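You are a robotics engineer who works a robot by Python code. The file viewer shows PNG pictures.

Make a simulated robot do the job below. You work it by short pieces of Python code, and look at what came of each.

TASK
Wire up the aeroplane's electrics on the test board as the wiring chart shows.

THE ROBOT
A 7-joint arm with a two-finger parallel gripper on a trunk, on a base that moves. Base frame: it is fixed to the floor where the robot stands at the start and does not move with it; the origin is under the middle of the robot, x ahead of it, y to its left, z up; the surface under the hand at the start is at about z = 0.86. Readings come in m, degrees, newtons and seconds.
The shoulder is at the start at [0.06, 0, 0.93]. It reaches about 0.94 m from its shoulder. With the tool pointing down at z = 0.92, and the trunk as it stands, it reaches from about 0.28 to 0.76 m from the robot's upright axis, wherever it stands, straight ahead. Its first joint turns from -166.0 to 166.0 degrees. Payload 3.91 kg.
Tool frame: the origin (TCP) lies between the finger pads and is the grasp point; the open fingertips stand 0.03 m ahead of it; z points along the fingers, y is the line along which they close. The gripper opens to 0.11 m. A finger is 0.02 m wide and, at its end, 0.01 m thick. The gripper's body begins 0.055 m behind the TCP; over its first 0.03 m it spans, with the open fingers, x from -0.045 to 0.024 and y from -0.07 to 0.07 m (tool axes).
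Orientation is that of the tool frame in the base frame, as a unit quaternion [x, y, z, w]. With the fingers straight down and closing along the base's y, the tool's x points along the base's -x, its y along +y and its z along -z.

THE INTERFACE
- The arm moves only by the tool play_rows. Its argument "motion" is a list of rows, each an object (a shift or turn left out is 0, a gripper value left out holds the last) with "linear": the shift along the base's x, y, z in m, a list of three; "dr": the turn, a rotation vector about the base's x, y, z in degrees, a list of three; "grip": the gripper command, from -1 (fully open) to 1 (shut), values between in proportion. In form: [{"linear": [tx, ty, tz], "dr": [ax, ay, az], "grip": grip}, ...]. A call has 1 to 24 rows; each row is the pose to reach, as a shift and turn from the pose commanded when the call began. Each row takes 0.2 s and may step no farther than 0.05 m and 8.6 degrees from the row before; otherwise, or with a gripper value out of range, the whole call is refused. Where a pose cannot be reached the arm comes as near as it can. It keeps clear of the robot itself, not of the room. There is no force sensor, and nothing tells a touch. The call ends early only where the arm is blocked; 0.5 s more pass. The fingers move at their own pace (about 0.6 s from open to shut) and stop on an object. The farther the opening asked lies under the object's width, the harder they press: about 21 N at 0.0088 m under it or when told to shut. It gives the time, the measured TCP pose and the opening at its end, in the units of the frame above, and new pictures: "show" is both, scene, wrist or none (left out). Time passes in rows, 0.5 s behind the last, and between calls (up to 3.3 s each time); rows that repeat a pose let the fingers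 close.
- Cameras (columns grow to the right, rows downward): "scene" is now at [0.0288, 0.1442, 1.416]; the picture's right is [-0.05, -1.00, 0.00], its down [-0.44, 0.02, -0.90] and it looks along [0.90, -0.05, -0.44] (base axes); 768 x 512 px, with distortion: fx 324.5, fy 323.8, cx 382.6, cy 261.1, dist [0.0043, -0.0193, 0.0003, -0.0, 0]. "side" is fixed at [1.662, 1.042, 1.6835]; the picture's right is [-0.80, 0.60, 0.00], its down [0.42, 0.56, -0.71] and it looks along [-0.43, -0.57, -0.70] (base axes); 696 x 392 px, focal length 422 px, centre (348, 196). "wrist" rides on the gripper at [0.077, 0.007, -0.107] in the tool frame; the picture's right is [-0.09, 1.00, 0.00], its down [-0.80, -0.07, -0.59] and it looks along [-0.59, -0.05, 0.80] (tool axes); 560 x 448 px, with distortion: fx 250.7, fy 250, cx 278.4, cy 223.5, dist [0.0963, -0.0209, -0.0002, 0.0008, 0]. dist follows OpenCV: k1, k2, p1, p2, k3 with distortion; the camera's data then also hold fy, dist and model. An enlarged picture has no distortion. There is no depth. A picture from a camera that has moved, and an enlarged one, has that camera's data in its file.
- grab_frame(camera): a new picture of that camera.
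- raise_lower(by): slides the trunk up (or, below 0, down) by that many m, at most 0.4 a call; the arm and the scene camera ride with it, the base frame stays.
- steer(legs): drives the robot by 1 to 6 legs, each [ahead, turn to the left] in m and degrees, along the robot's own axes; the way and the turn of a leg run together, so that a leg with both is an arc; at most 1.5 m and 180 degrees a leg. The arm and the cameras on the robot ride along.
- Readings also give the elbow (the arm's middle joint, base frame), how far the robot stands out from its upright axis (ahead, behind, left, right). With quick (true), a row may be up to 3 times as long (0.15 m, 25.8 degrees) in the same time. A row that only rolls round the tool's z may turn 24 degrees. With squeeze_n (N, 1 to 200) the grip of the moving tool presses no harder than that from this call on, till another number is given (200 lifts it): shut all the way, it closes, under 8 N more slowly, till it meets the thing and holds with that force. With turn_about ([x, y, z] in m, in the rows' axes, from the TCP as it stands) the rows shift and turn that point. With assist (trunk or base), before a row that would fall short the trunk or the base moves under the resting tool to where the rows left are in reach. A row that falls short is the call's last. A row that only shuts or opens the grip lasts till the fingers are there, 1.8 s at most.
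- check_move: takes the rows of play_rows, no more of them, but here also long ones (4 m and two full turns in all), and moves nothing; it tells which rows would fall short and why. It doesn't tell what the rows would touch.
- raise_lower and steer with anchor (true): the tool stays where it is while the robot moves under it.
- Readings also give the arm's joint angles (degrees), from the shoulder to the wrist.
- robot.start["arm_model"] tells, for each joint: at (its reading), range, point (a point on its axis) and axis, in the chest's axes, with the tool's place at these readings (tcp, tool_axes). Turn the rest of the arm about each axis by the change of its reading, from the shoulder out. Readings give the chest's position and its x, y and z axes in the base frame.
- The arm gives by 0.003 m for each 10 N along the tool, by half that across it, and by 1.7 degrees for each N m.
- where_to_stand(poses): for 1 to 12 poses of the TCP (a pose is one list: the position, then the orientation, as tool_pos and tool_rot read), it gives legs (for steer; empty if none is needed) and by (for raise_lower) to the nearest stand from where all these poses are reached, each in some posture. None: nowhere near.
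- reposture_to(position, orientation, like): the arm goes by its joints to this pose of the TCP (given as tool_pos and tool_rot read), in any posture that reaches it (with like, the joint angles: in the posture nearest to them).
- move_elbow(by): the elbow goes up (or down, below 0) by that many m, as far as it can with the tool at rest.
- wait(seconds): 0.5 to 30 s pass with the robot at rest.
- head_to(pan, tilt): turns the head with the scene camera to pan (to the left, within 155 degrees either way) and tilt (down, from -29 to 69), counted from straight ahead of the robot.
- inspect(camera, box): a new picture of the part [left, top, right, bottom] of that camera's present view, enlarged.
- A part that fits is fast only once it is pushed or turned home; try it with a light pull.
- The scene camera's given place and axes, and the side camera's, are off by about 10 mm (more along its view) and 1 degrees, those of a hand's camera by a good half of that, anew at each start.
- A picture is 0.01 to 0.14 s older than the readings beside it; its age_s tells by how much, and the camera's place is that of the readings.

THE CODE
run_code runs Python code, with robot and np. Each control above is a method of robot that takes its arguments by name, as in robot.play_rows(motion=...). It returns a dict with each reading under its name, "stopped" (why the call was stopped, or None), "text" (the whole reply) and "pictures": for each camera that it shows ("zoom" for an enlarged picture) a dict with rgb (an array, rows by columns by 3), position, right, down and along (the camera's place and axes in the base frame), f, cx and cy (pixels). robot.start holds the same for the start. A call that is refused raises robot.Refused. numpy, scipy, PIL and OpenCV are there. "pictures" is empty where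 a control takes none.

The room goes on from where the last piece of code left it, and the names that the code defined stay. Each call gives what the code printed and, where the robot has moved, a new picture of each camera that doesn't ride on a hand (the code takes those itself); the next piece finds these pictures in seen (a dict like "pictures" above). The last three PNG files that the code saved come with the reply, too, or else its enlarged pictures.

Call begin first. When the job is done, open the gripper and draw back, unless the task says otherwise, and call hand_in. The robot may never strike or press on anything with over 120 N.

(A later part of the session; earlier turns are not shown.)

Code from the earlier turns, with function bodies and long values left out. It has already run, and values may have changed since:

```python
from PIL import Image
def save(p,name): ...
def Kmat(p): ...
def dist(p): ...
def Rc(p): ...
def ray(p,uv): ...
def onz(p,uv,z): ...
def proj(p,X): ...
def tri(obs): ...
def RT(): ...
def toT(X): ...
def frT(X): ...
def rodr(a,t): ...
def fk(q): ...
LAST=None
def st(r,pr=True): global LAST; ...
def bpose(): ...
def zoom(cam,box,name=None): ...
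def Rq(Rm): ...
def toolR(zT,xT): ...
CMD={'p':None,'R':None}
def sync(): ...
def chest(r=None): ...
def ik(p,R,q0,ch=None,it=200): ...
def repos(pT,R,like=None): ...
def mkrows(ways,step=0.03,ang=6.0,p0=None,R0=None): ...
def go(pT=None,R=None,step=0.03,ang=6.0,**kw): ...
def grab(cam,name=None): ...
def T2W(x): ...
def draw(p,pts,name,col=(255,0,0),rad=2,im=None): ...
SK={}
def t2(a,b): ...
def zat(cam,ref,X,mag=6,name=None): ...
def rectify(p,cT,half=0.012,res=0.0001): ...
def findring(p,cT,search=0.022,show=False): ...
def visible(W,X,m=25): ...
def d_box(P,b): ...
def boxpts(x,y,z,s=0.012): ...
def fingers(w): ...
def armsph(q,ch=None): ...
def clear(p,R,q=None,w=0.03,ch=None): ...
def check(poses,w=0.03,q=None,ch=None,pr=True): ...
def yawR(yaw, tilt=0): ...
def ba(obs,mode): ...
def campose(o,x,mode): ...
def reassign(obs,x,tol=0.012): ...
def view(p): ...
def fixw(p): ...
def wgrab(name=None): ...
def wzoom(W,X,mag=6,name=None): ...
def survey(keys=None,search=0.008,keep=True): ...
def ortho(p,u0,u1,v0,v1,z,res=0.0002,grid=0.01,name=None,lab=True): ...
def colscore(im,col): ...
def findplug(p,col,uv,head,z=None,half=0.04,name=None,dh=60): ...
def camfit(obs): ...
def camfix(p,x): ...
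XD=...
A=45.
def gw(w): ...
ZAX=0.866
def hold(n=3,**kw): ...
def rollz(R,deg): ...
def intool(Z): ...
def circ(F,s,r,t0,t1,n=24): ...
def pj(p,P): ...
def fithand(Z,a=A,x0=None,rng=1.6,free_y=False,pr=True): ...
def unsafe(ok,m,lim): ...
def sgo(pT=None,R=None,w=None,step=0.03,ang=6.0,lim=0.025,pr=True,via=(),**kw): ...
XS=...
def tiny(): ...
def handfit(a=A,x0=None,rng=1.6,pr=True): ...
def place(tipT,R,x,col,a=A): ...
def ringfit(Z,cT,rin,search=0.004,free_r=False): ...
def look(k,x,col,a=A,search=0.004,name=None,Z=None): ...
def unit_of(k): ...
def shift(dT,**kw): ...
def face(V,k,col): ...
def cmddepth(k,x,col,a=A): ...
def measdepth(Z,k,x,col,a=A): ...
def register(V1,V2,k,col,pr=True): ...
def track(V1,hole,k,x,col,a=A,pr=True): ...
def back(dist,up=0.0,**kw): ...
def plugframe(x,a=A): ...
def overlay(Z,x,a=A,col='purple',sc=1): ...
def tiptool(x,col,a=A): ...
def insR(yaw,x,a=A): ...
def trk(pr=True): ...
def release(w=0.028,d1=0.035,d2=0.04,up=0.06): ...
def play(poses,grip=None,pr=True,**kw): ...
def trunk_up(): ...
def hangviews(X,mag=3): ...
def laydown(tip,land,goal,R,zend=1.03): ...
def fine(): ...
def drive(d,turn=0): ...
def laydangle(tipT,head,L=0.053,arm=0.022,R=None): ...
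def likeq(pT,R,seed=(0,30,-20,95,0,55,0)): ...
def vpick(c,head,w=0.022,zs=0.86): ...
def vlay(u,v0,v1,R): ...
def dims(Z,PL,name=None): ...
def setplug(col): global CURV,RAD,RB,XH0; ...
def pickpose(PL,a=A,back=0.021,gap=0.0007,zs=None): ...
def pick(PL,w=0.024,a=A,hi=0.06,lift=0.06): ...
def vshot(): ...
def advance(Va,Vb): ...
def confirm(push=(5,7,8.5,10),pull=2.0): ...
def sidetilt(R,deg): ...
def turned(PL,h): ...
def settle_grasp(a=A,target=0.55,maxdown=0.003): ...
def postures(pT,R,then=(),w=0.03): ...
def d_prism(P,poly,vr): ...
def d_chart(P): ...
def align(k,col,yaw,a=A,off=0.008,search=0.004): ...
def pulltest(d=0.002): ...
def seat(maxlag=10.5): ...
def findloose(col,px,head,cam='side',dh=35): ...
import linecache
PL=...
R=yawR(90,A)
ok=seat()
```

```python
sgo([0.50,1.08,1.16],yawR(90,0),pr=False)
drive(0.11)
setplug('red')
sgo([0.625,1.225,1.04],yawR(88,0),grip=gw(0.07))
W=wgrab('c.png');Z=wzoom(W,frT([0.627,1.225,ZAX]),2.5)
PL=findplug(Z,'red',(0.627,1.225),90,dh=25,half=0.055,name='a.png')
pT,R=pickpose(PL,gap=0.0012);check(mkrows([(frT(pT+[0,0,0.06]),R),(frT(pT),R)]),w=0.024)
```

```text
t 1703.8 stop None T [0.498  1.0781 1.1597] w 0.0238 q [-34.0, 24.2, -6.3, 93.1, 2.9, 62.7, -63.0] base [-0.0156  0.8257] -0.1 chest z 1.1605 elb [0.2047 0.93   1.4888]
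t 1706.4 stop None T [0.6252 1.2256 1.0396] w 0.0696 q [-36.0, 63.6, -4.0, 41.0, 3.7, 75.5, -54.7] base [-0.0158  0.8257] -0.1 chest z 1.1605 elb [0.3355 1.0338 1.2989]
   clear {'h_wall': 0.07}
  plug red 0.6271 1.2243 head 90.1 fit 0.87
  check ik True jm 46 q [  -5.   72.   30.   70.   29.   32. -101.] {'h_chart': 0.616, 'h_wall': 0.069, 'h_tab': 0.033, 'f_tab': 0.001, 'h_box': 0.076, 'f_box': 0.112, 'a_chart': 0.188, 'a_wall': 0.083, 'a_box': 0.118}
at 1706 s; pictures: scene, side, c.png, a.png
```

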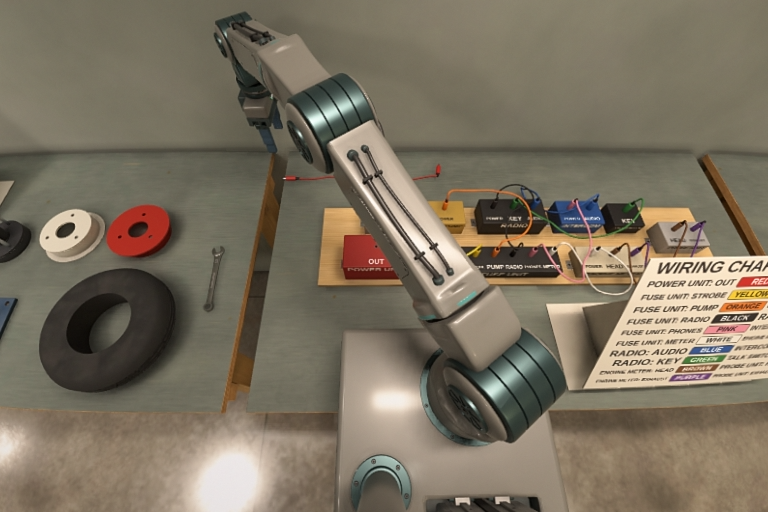

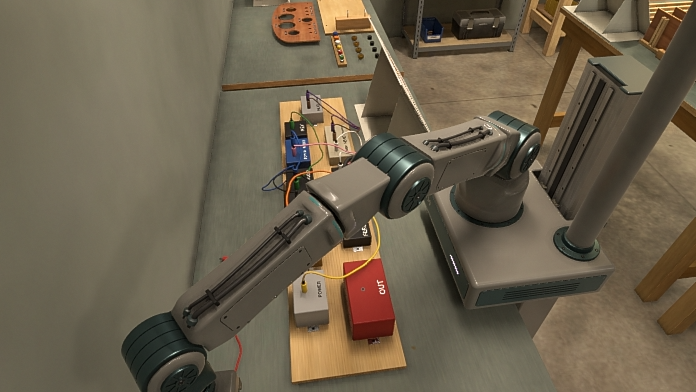

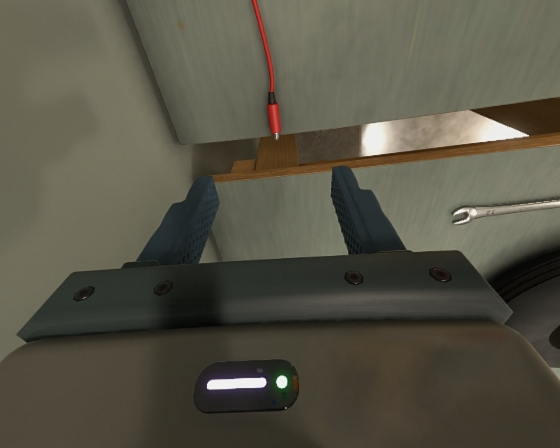

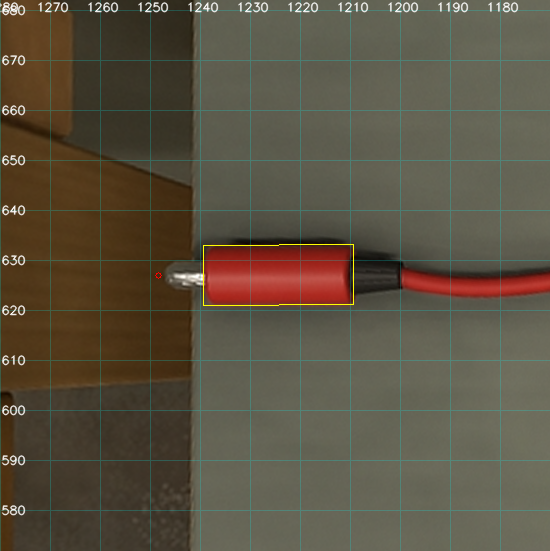

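```python
XH=pick(PL,w=0.026)
sgo([0.63,1.13,1.03],yawR(88,-30),step=0.015,pr=False)
sgo([0.635,1.03,1.14],yawR(88,5),step=0.015,pr=False)
sgo([0.64,0.91,1.21],yawR(90,A),step=0.015)
sgo([0.64,0.85,1.27],None,step=0.008,pr=False)
sgo([0.635,0.85,1.335],None,step=0.006)
robot.wait(seconds=3)
Z1,Z2=hangviews([0.63,0.81,0.97],3)
```

```text
t 1711.7 stop None T [0.6265 1.205  0.8897] w 0.0266 q [-5.6, 71.8, 29.9, 70.3, 29.4, 32.5, -101.4] base [-0.0158  0.8257] -0.1 chest z 1.1616 elb [0.4126 0.8804 1.2513]
   clear {'h_wall': 0.069, 'h_tab': 0.034, 'f_tab': 0.002, 'h_box': 0.077}
  hand fit [ 1.88 -0.29  0.7  -0.4  -0.03] edges [0.58 0.72 0.75]
  hand fit [ 0.58 -0.54  0.12 -0.74 -0.52] edges [0.57 0.72 0.73]
  width 0.011
  hand fit [ 0.74 -0.55  0.64 -0.54 -0.49] edges [0.65 0.76 0.72]
t 1724.7 stop None T [0.64   0.9108 1.2112] w 0.0109 q [-29.7, 44.5, -16.6, 61.5, -31.4, 89.7, -69.9] base [-0.0158  0.8257] -0.1 chest z 1.1612 elb [0.3068 0.9614 1.405 ]
   clear {'h_wall': 0.056, 'a_wall': 0.071}
t 1732.0 stop None T [0.6357 0.8513 1.3348] w 0.0109 q [-24.2, 39.0, -17.7, 50.7, -33.7, 98.5, -84.0] base [-0.0158  0.8257] -0.1 chest z 1.1612 elb [0.2927 0.9258 1.433 ]
   clear {'h_wall': 0.061, 'a_wall': 0.075}
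at 1735 s; pictures: scene, side, a.png, b.png, c.png
```

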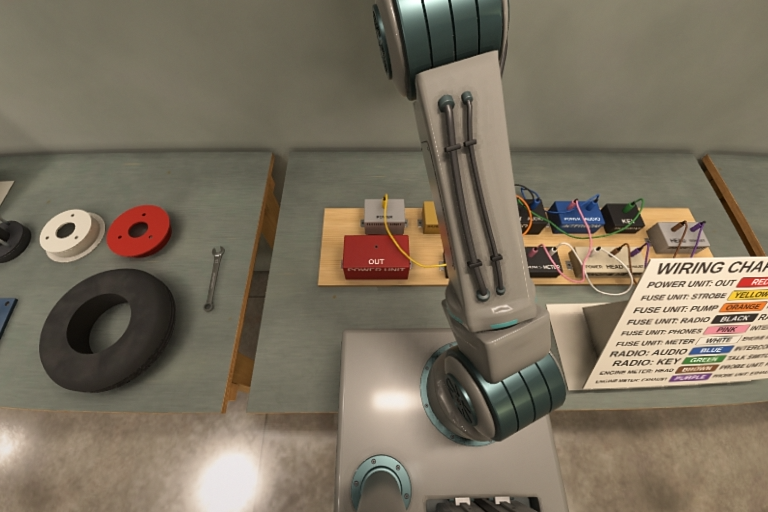

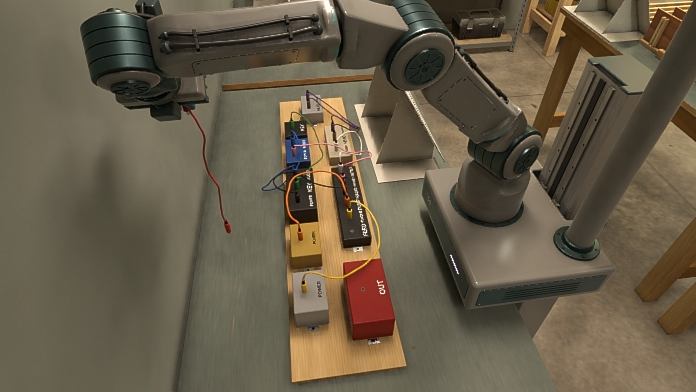

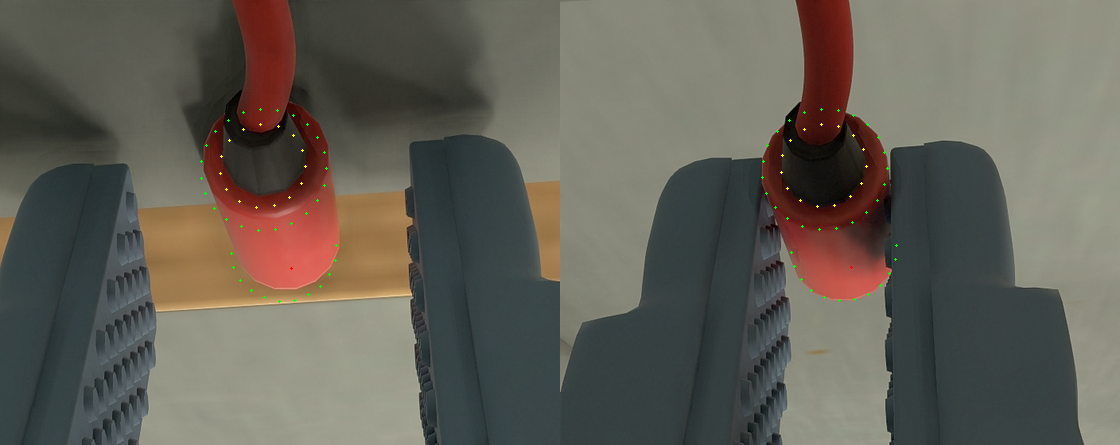

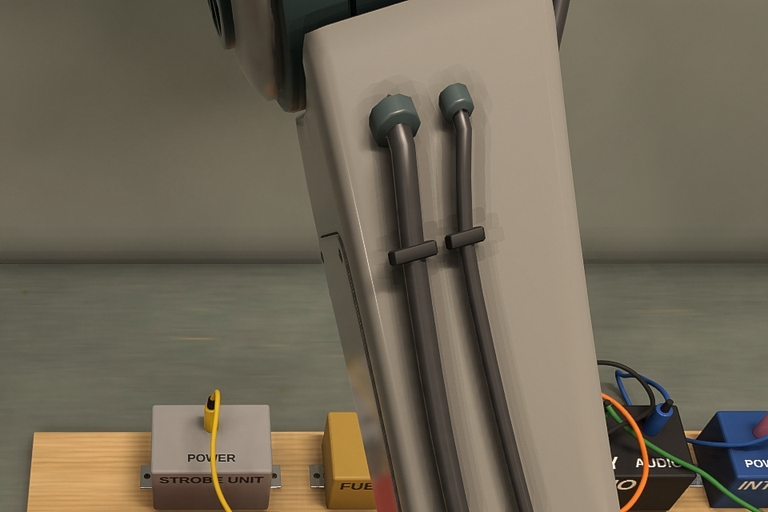

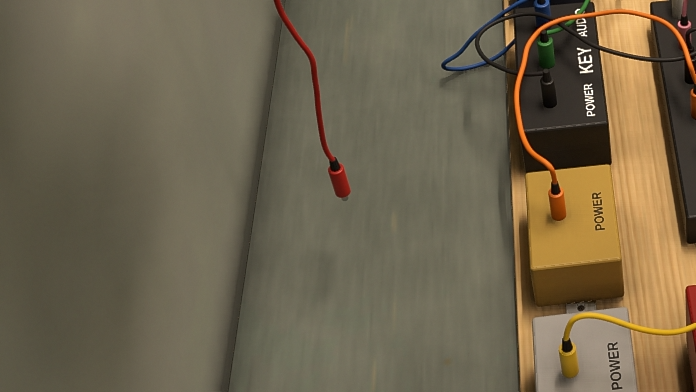

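```python
sgo([0.585,0.89,1.405],None,step=0.01,pr=False)
sgo([0.52,0.92,1.44],None,step=0.01,pr=False)
sgo([0.38,0.93,1.45],None,step=0.01,pr=False)
drive(-0.11)
sgo([0.25,0.97,1.44],None,step=0.01,pr=False)
drive(-0.10)
sgo([0.18,1.08,1.35],None,step=0.008);robot.wait(seconds=12)
Z,XH=handfit(x0=XH);Image.fromarray(overlay(Z,XH,A,'red')).save('a.png')
Z1,Z2=hangviews([0.17,1.04,0.95],3)
```

```text
REFUSED False [-76.   7. -45.  82. -37. 114. -69.] {'h_chart': 0.432, 'h_wall': 0.185, 'h_tab': 0.598, 'f_tab': 0.552, 'h_box': 0.52, 'f_box': 0.476, 'a_chart': 0.194, 'a_wall': 0.199, 'a_box': 0.28}
Traceback (most recent call last):
  File "code140", line 3, in <module>
    sgo([0.38,0.93,1.45],None,step=0.01,pr=False)
    ~~~^^^^^^^^^^^^^^^^^^^^^^^^^^^^^^^^^^^^^^^^^^
  File "code29", line 11, in sgo
    print('REFUSED',ok,np.round(q),{k:round(float(v),3) for k,v in m.items()}); raise RuntimeError('unsafe')
                                                                                ^^^^^^^^^^^^^^^^^^^^^^^^^^^^
RuntimeError: unsafe
at 1741 s; pictures: scene, side
```

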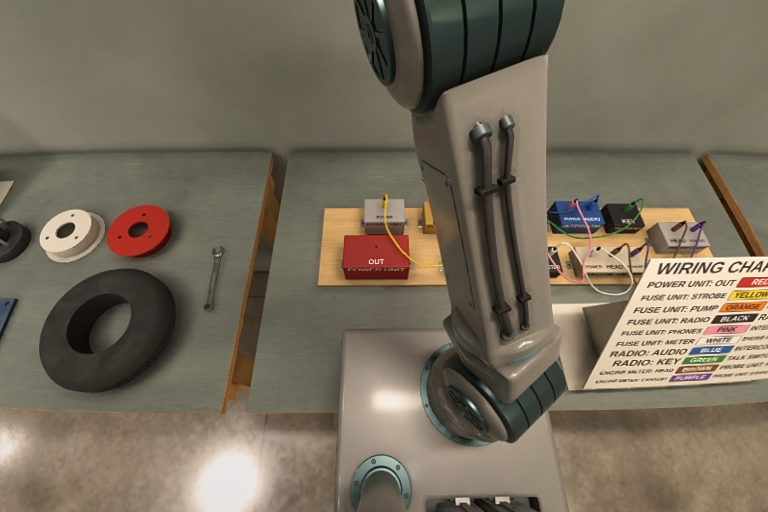

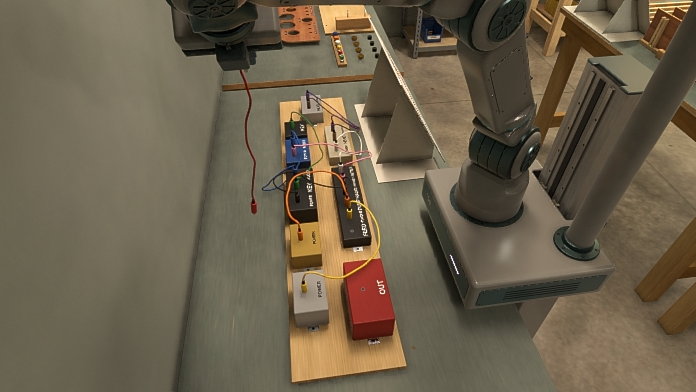

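```python
Rc=yawR(118,A)
print(np.round(LAST['joint angles']))
check(mkrows([(frT([0.50,0.92,1.44]),Rc),(frT([0.38,0.93,1.44]),Rc)]))
sgo([0.50,0.92,1.44],Rc,step=0.008,ang=2,pr=False)
sgo([0.38,0.93,1.44],Rc,step=0.01)
drive(-0.11)
sgo([0.24,0.96,1.43],None,step=0.01)
drive(-0.10)
sgo([0.18,1.05,1.35],yawR(100,A),step=0.008,ang=2);robot.wait(seconds=12)
Z,XH=handfit(x0=XH);Image.fromarray(overlay(Z,XH,A,'red')).save('a.png')
Z1,Z2=hangviews([0.17,1.02,0.95],3)
```

```text
[-37.  25. -17.  56. -38. 113. -82.]
  check ik True jm 7 q [-48.  -5.  -6.  94. -45. 100. -81.] {'h_chart': 0.422, 'h_wall': 0.182, 'h_tab': 0.597, 'f_tab': 0.552, 'h_box': 0.514, 'f_box': 0.469, 'a_chart': 0.194, 'a_wall': 0.208, 'a_box': 0.28}
t 1750.4 stop None T [0.3798 0.9316 1.4413] w 0.0109 q [-48.8, -5.0, -6.8, 94.2, -45.1, 100.4, -80.8] base [-0.0158  0.8257] -0.1 chest z 1.1604 elb [0.0505 0.8267 1.5421]
   clear {}
t 1753.5 stop None T [0.3798 0.9313 1.4408] w 0.0109 q [-41.6, 8.8, -11.6, 78.6, -43.5, 93.4, -90.5] base [-0.1258  0.8258] 0.0 chest z 1.1604 elb [0.0094 0.8841 1.5295]
t 1757.2 stop None T [0.2398 0.9588 1.4309] w 0.0109 q [-50.0, -5.5, -1.8, 96.4, -43.5, 103.4, -75.0] base [-0.1257  0.8258] 0.0 chest z 1.1604 elb [-0.0646  0.8238  1.5434]
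   clear {}
t 1760.2 stop None T [0.2399 0.9594 1.4313] w 0.0109 q [-43.8, 5.9, -6.6, 83.8, -44.2, 96.8, -83.9] base [-0.2262  0.8269] 0.0 chest z 1.1606 elb [-0.1026  0.8767  1.5339]
t 1764.7 stop None T [0.1799 1.0497 1.3491] w 0.0109 q [-51.2, 15.1, -2.6, 85.1, -35.0, 108.0, -54.2] base [-0.2262  0.8269] 0.0 chest z 1.1606 elb [-0.0791  0.9302  1.517 ]
   clear {}
Traceback (most recent call last):
  File "code141", line 10, in <module>
    Z,XH=handfit(x0=XH);Image.fromarray(overlay(Z,XH,A,'red')).save('a.png')
         ~~~~~~~^^^^^^^
  File "code35", line 4, in handfit
    Z=fixw(zoom('wrist',HB));return Z,fithand(Z,a,x0,rng,pr=pr)
  File "code19", line 5, in fixw
    o=view(p);c,R=campose(o,HEX,'avg');p=dict(p);p['raw']=o;p['position']=c;p['right'],p['down'],p['along']=R.T;p['tool']=o[('c','avg')];return p
  File "code19", line 3, in view
    return dict(cmd=(CMD['p'].copy(),CMD['R'].copy()),pos=np.array(p['position']),R=Rc(p),tp=np.array(LAST['tool_pos']),tr=LAST['tool_rot'],q=LAST['joint angles'],base=tuple(np.round(LAST['robot x, y, heading'],3)),pts={})
                                                                                    ~~^^^
TypeError: 'numpy.ndarray' object is not callable
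at 1777 s; pictures: scene, side, 2474_zoom.png
```

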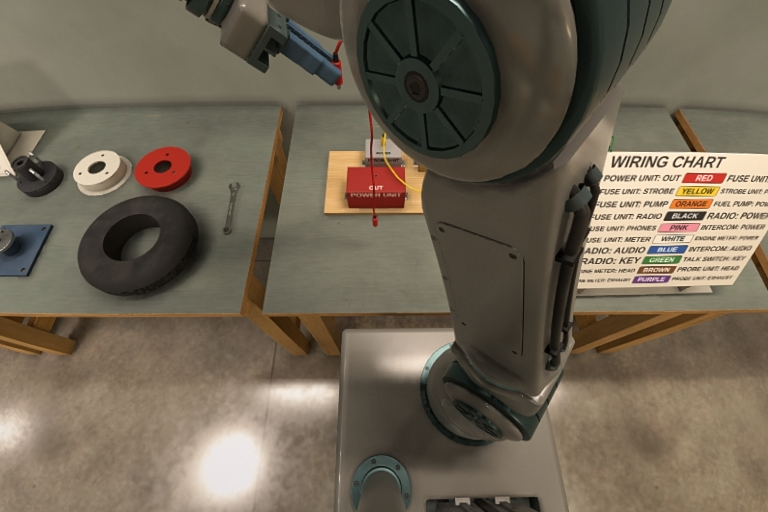

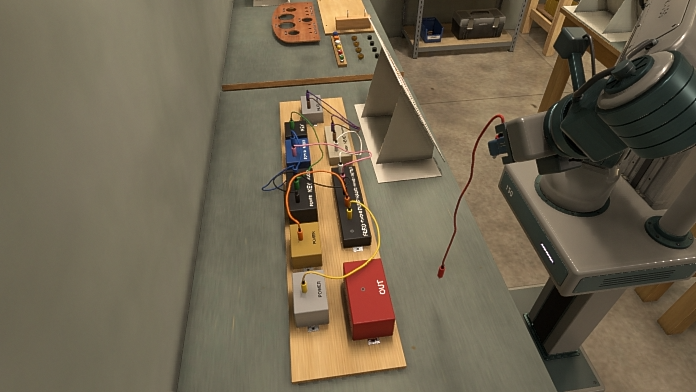

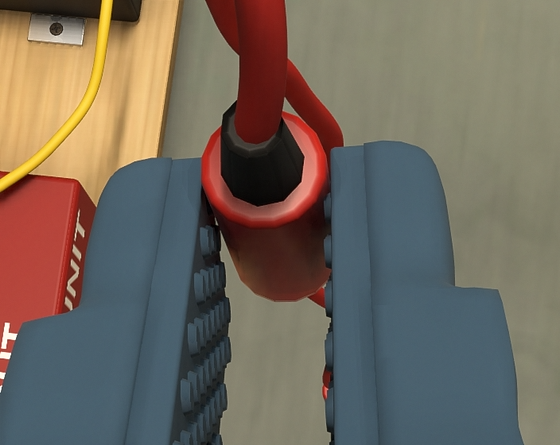

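```python
import re,ast
found=[]
for n in range(1,141):
    src=''.join(linecache.getlines('code%d'%n))
    if 'Rc' in src:
        try: t=ast.parse(src)
        except Exception: continue
        for nd in t.body:
            if (isinstance(nd,ast.FunctionDef) and nd.name=='Rc') or (isinstance(nd,ast.Assign) and any(isinstance(x,ast.Name) and x.id=='Rc' for x in nd.targets)):
                found.append((n,ast.get_source_segment(src,nd)))
print(found)
exec(found[-1][1],globals())
Z,XH=handfit(x0=XH);Image.fromarray(overlay(Z,XH,A,'red')).save('a.png')
Z1,Z2=hangviews([0.17,1.02,0.95],3)
```

```text
[(2, "def Rc(p): return np.array([p['right'],p['down'],p['along']],float).T")]
  hand fit [ 0.83 -0.61  0.88 -0.97 -0.28] edges [0.63 0.76 0.9 ]
at 1777 s; pictures: a.png, b.png, c.png
```

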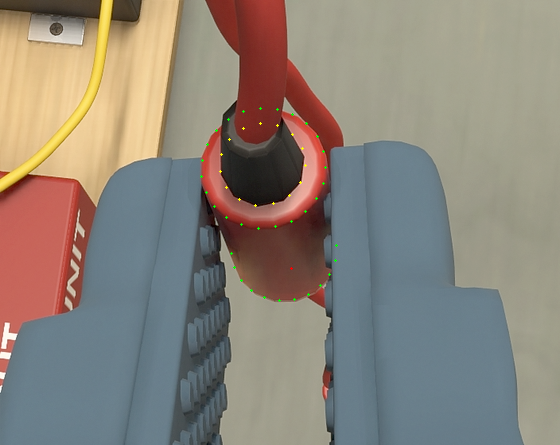

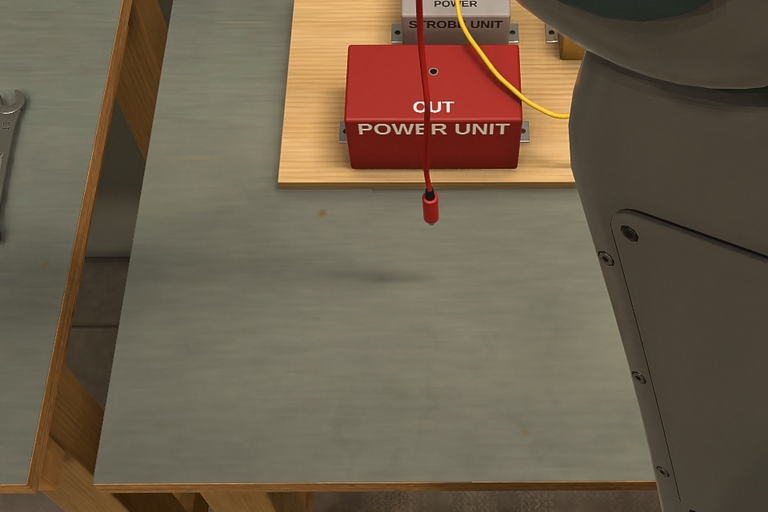

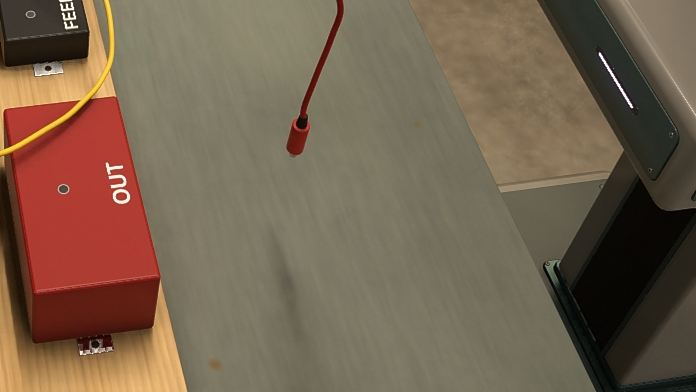

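```python
X=tri([(Z1,(431,226)),(Z2,(293,157))]);tip=toT(X[0]);print(tip,X[1])
RI=insR(100,XH)
laydown(tip,[0.15,1.085,0.86],[0.35,0.83],RI,zend=1.03)
sgo([0.35,0.82,1.02],insR(90,XH),step=0.01)
W=wgrab('c.png')
Z3=zat('side',camfix(grab('side'),XD),frT([0.33,0.86,0.94]),4,'b.png')
```

```text
[0.1972 0.9841 0.9495] [0.0001, 0.0001]
  hang offset [ 0.0172 -0.0659 -0.4005]
t 1799.4 stop None T [0.3496 0.8299 1.0291] w 0.0109 q [-26.8, 40.1, -13.3, 103.8, -47.4, 53.6, -49.2] base [-0.2262  0.8269] 0.0 chest z 1.1608 elb [0.0821 0.9424 1.4284]
   clear {}
t 1800.3 stop None T [0.3496 0.8202 1.0186] w 0.0109 q [-24.9, 43.6, -13.3, 98.8, -41.6, 59.1, -47.3] base [-0.2262  0.8269] 0.0 chest z 1.1608 elb [0.1043 0.9398 1.4119]
   clear {}
at 1800 s; pictures: scene, side, c.png, b.png
```

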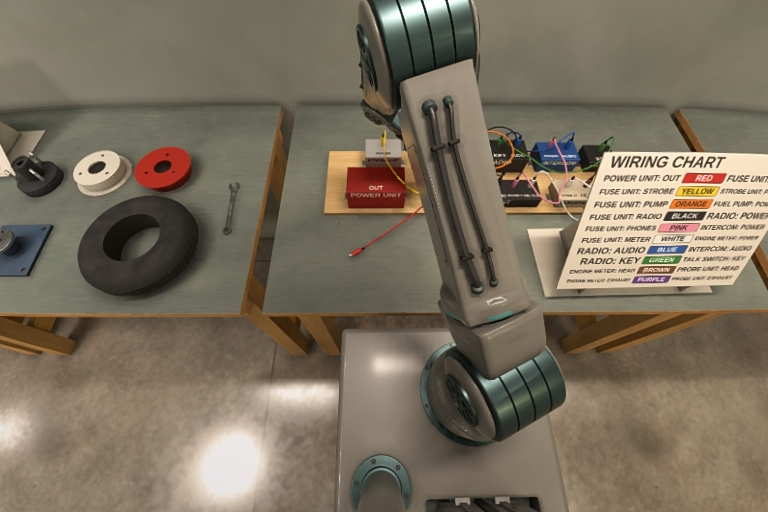

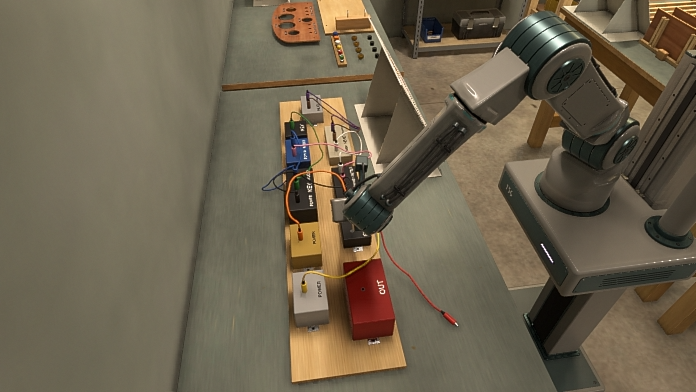

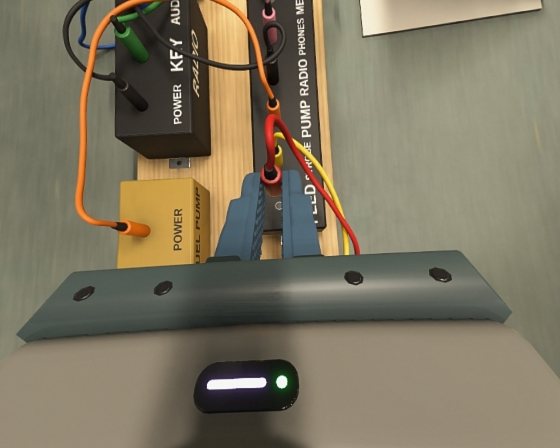

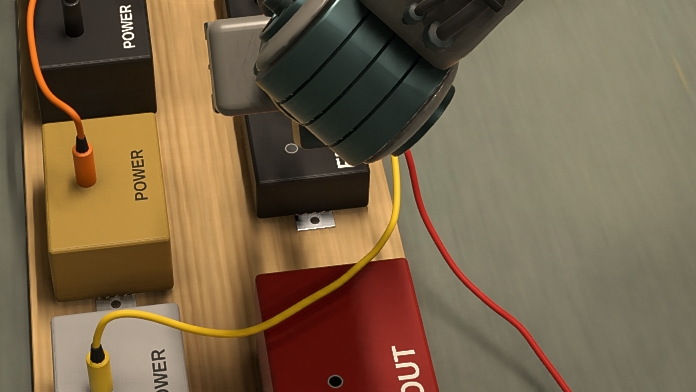

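```python
ok=align('fFEED','red',90);print(ok)
W=wgrab('c.png')
Z3=zat('side',camfix(grab('side'),XD),frT([0.33,0.86,0.94]),4,'b.png')
```

```text
hand fit [ 0.61 -0.54  0.07 -0.93 -0.2 ] edges [0.6  0.72 0.89]
t 1802.6 stop None T [0.351  0.8095 0.9577] w 0.0109 q [-24.2, 50.5, -13.8, 98.6, -43.1, 53.4, -43.1] base [-0.2262  0.8269] 0.0 chest z 1.1608 elb [0.1266 0.9481 1.3757]
   clear {'f_tab': 0.071, 'h_box': 0.037, 'f_box': 0.023, 'a_box': 0.069}
  hand fit [ 0.55 -0.55  0.23 -1.45 -0.11] edges [0.6  0.85 0.9 ]
  hole-SK [-0.18  0.13  0.  ] hole-tip [ 0.93  7.15 -7.75] score 0.82 r 3.19
  cmd depth -4.1 meas -3.18 tracked hole-tip [ 0.38  0.61 -3.11] q 0.72
  cmd depth -4.1 meas -3.18 tracked hole-tip [ 0.41  0.68 -3.13] q 0.72
  cmd depth -4.1 meas -2.52 tracked hole-tip [-0.27  0.1  -3.1 ] q 0.73
True
at 1806 s; pictures: scene, side, a.png, c.png, b.png
```

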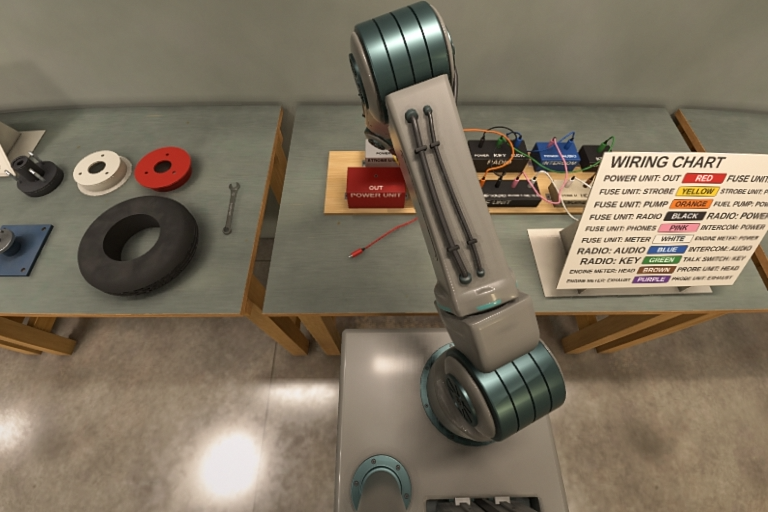

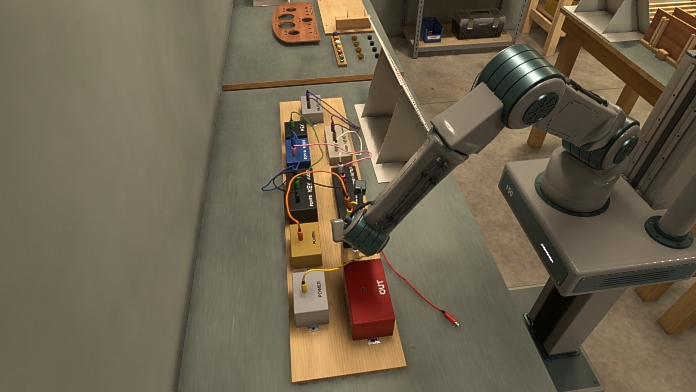

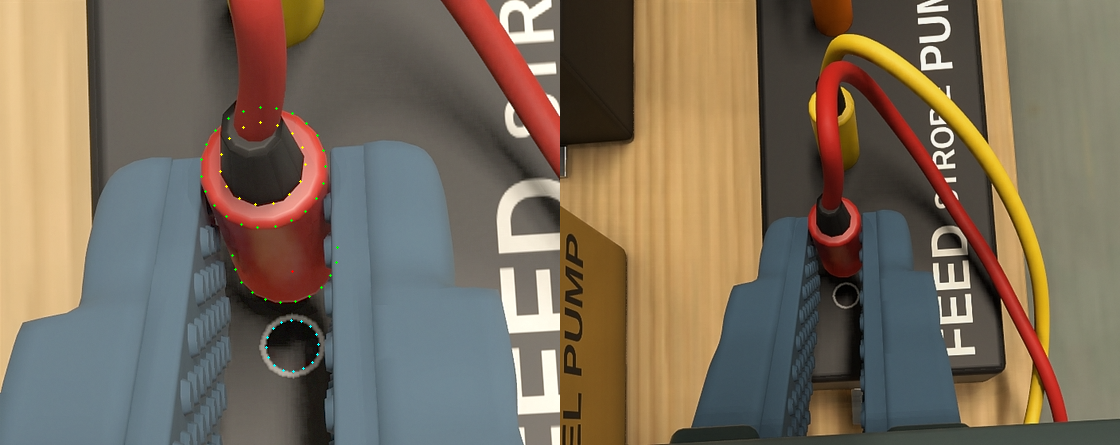

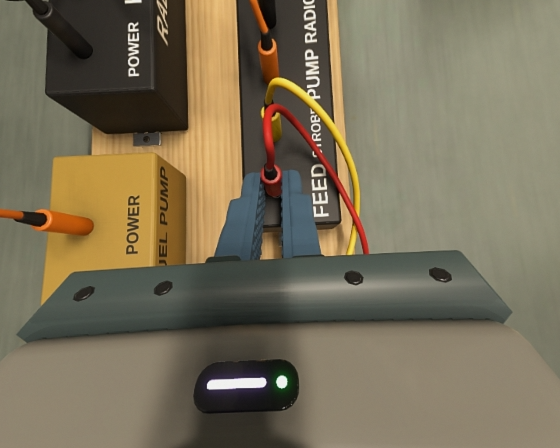

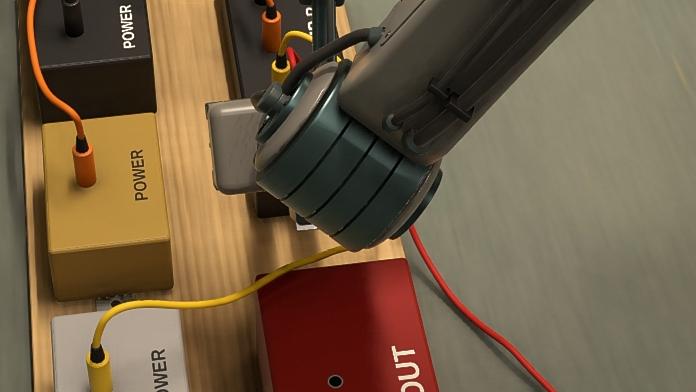

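```python
print(toT(CMD['p']))
for dz in (0,0.006,0.0125,0.018):
    m=clear(CMD['p']-[0,0,dz],CMD['R'],LAST['joint angles'],0.011);print(dz,{k:round(float(v),4) for k,v in m.items() if 'box' in k})
S=camfix(grab('scene'),XS)
```

```text
[0.3517 0.8156 0.9541]
0 {'h_box': 0.0294, 'f_box': 0.0183, 'a_box': 0.0643}
0.006 {'h_box': 0.0238, 'f_box': 0.0123, 'a_box': 0.0643}
0.0125 {'h_box': 0.0181, 'f_box': 0.0058, 'a_box': 0.0643}
0.018 {'h_box': 0.0138, 'f_box': 0.0003, 'a_box': 0.0643}
at 1806 s; pictures: none, as the robot has not moved
```

```python
ok=seat()
if ok:
    release(w=0.024,d1=0.05,d2=0.04,up=0.05)
    W=wgrab();Za=wzoom(W,frT(SK['fFEED']+[0,0,0.01]),5,'b.png')
    sgo([0.23,0.98,1.08],yawR(105,20),pr=False)
    PL=findloose('red',(450,319),125)
```

```text
cmd/depth(advance): -2.1/-1.7(+1.5) -0.1/-0.3(+1.4) 1.9/1.4(+1.6) 3.9/2.7(+1.4) 5.9/3.9(+1.0) 7.9/4.8(+0.8) 9.9/5.5(+0.7) 11.9/8.7(+3.1) 13.9/9.8(+1.0) 15.9/10.1(+0.1) 17.2/10.5(+0.4) 18.5/11.9(+1.5) 19.8/12.6(+1.0)
  end: depth 12.6 of 9.0 q 0.89 hand change [ 0.55 -0.04 -1.29 -0.91  0.47] still 0
  NOT SEATED
at 1816 s; pictures: scene, side, b.png
```

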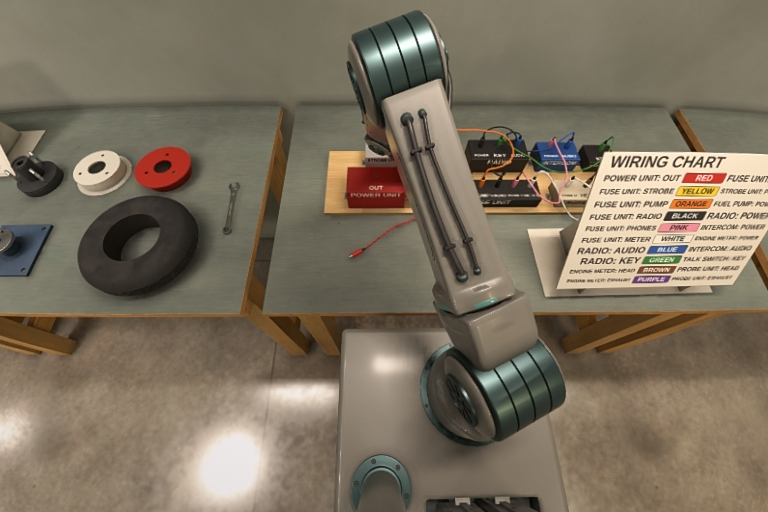

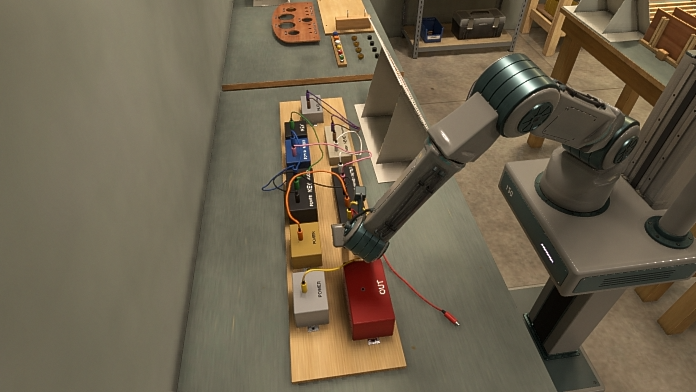

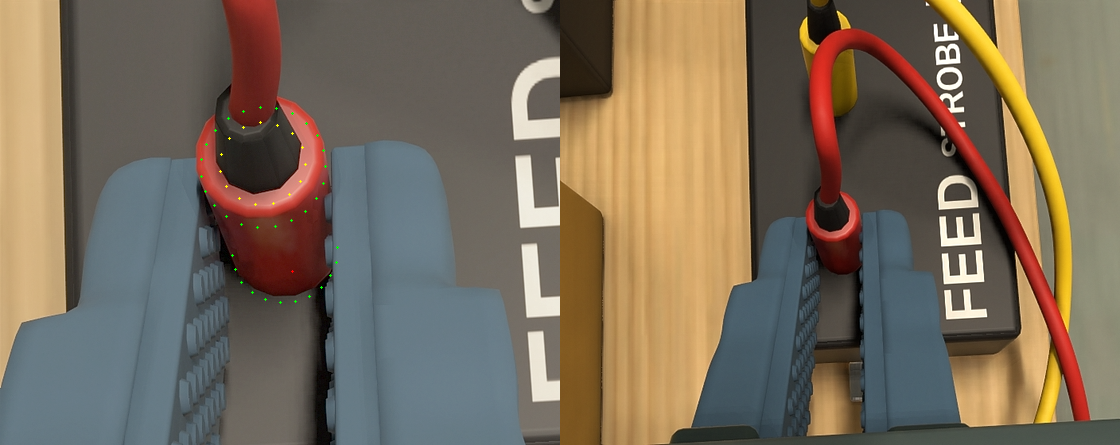

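```python
if pulltest():
    release(w=0.024,d1=0.05,d2=0.04,up=0.05)
    W=wgrab();Za=wzoom(W,frT(SK['fFEED']+[0,0,0.01]),5,'b.png')
    sgo([0.23,0.98,1.08],yawR(105,20),pr=False)
    PL=findloose('red',(451,320),125)
```

```text
light pull: plug moved -0.01 mm q 0.88
t 1820.7 stop None T [0.351  0.8801 1.0506] w 0.0237 q [-28.6, 42.3, -10.4, 94.0, -38.6, 67.5, -47.7] base [-0.2262  0.8269] 0.0 chest z 1.1616 elb [0.0865 0.9555 1.417 ]
   clear {}
  plug red 0.1725 1.032 head 122.1 fit 0.87
  check ik True jm 23 q [  21.   60.   36.  117.   17.   33. -133.] {'h_chart': 0.298, 'h_wall': 0.469, 'h_tab': 0.033, 'f_tab': 0.001, 'h_box': 0.02, 'f_box': 0.069, 'a_chart': 0.12, 'a_wall': 0.45, 'a_box': 0.043}
at 1824 s; pictures: scene, side, b.png, c.png, a.png
```

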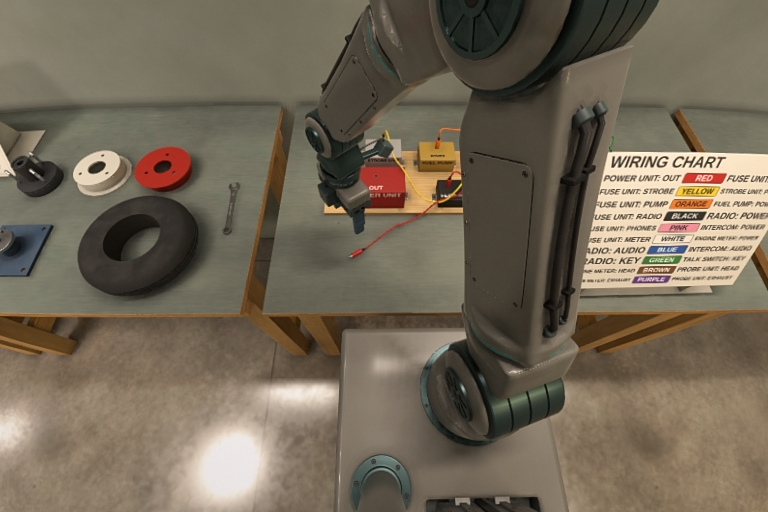

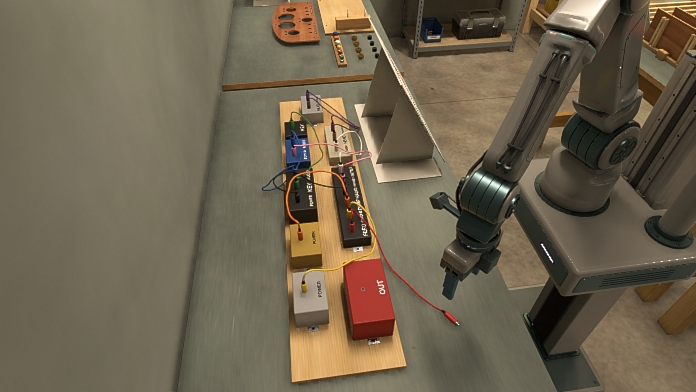

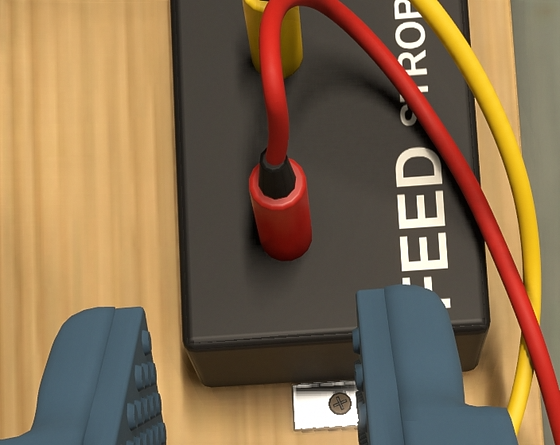

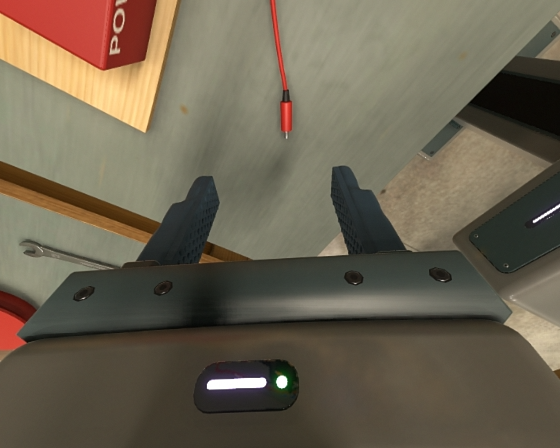

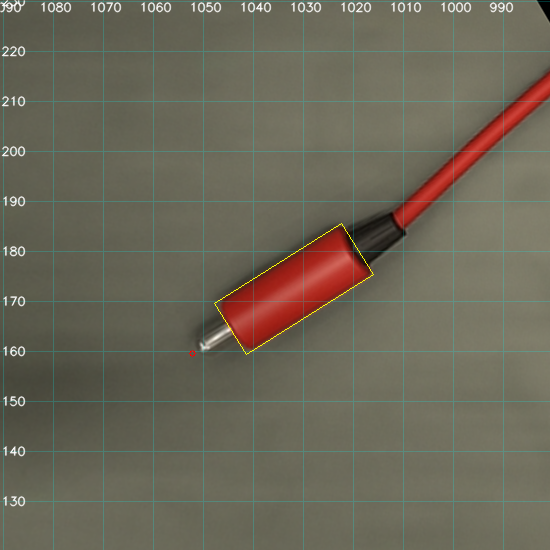

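```python
P2=turned(PL,111)
pT,R=pickpose(P2,gap=0.0012);check(mkrows([(frT(pT+[0,0,0.06]),R),(frT(pT),R)]),w=0.027)
TURN=True
try: XH=pick(P2,w=0.027)
finally: TURN=False
R=yawR(90,A)
sgo([0.19,0.99,1.03],yawR(102,0),step=0.02,pr=False)
sgo([0.23,0.99,1.08],R,step=0.02,pr=False)
sgo([0.358,1.005,1.06],R,step=0.01)
robot.wait(seconds=1)
W=wgrab('c.png')
```

```text
check ik True jm 21 q [  26.   60.   39.  122.   22.   24. -131.] {'h_chart': 0.279, 'h_wall': 0.486, 'h_tab': 0.033, 'f_tab': 0.001, 'h_box': 0.032, 'f_box': 0.072, 'a_chart': 0.096, 'a_wall': 0.477, 'a_box': 0.06}
t 1828.9 stop None T [0.1809 1.0141 0.8887] w 0.0275 q [26.0, 60.1, 38.7, 122.0, 22.3, 23.9, -132.1] base [-0.2262  0.8269] 0.0 chest z 1.1607 elb [0.1551 0.6974 1.3274]
   clear {'h_tab': 0.034, 'f_tab': 0.002, 'h_box': 0.033, 'f_box': 0.073, 'a_box': 0.058}
  hand fit [-0.01 -0.7   1.27  0.32 -0.45] edges [0.54 0.15 0.72]
  width 0.0105
  hand fit [-1.28 -0.66  1.48 -5.13 -0.2 ] edges [0.63 0.72 0.72]
t 1839.5 stop None T [0.3593 1.0054 1.0603] w 0.0105 q [-37.1, 49.1, -8.9, 77.6, -31.5, 80.4, -47.3] base [-0.2262  0.8269] 0.0 chest z 1.1609 elb [0.0876 1.0088 1.3804]
   clear {}
at 1840 s; pictures: scene, side, a.png, c.png
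```

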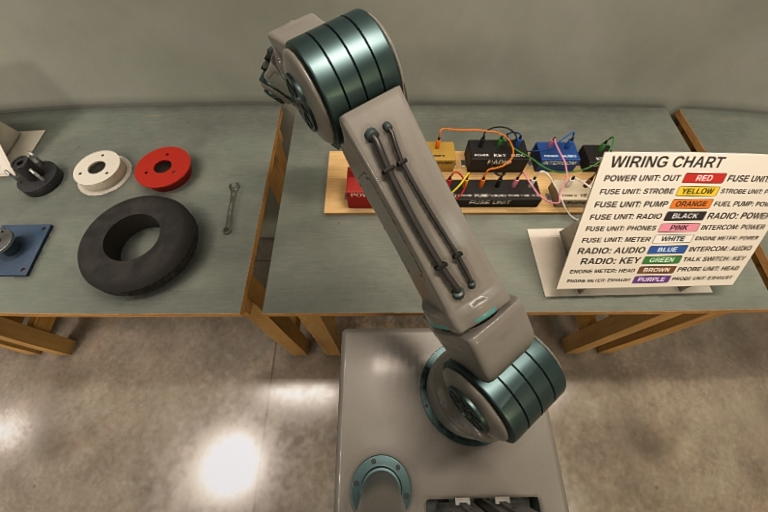

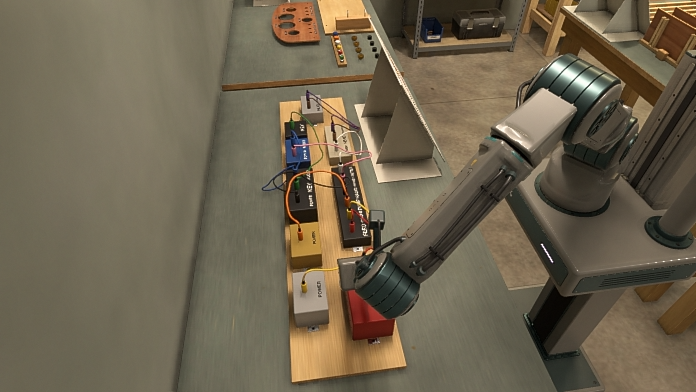

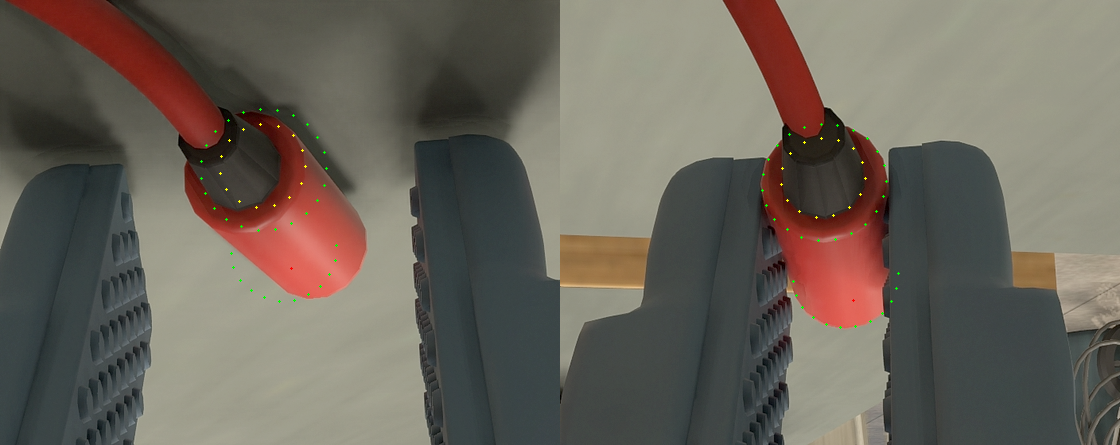

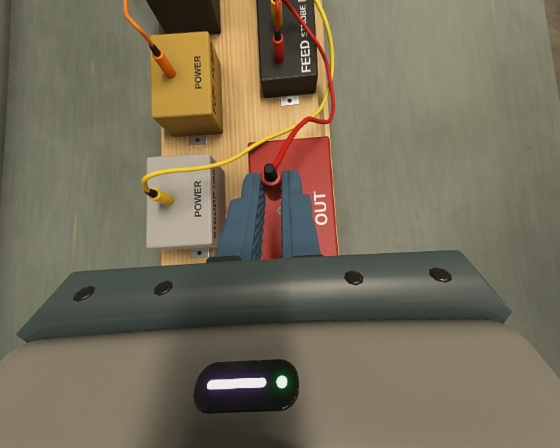

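```python
ok=align('OUT','red',90);print(ok)
W=wgrab('c.png')
for dz in (0,0.0125):
    m=clear(CMD['p']-[0,0,dz],CMD['R'],LAST['joint angles'],0.011);print(dz,{k:round(float(v),4) for k,v in m.items() if 'box' in k})
```

```text
hand fit [ 0.07 -0.72  1.09  0.32 -0.56] edges [0.49 0.23 0.86]
t 1843.0 stop None T [0.3559 0.9971 0.994 ] w 0.0105 q [-36.3, 53.9, -8.5, 80.0, -31.6, 73.7, -43.6] base [-0.2262  0.8269] 0.0 chest z 1.1609 elb [0.1051 1.0162 1.355 ]
   clear {'h_box': 0.074, 'f_box': 0.024}
  hand fit [-1.32 -0.72  1.08 -5.38 -0.51] edges [0.55 0.74 0.88]
  hole-SK [-0.39  0.31  0.  ] hole-tip [ 1.58  4.16 -8.99] score 0.72 r 3.18
  cmd depth -3.16 meas -2.83 tracked hole-tip [-0.81  0.24 -2.28] q 0.93
  cmd depth -3.16 meas -1.94 tracked hole-tip [ 0.09  0.02 -2.14] q 0.93
True
0 {'h_box': 0.0688, 'f_box': 0.0176, 'a_box': 0.107}
0.0125 {'h_box': 0.0563, 'f_box': 0.0051, 'a_box': 0.107}
at 1846 s; pictures: scene, side, a.png, c.png
```

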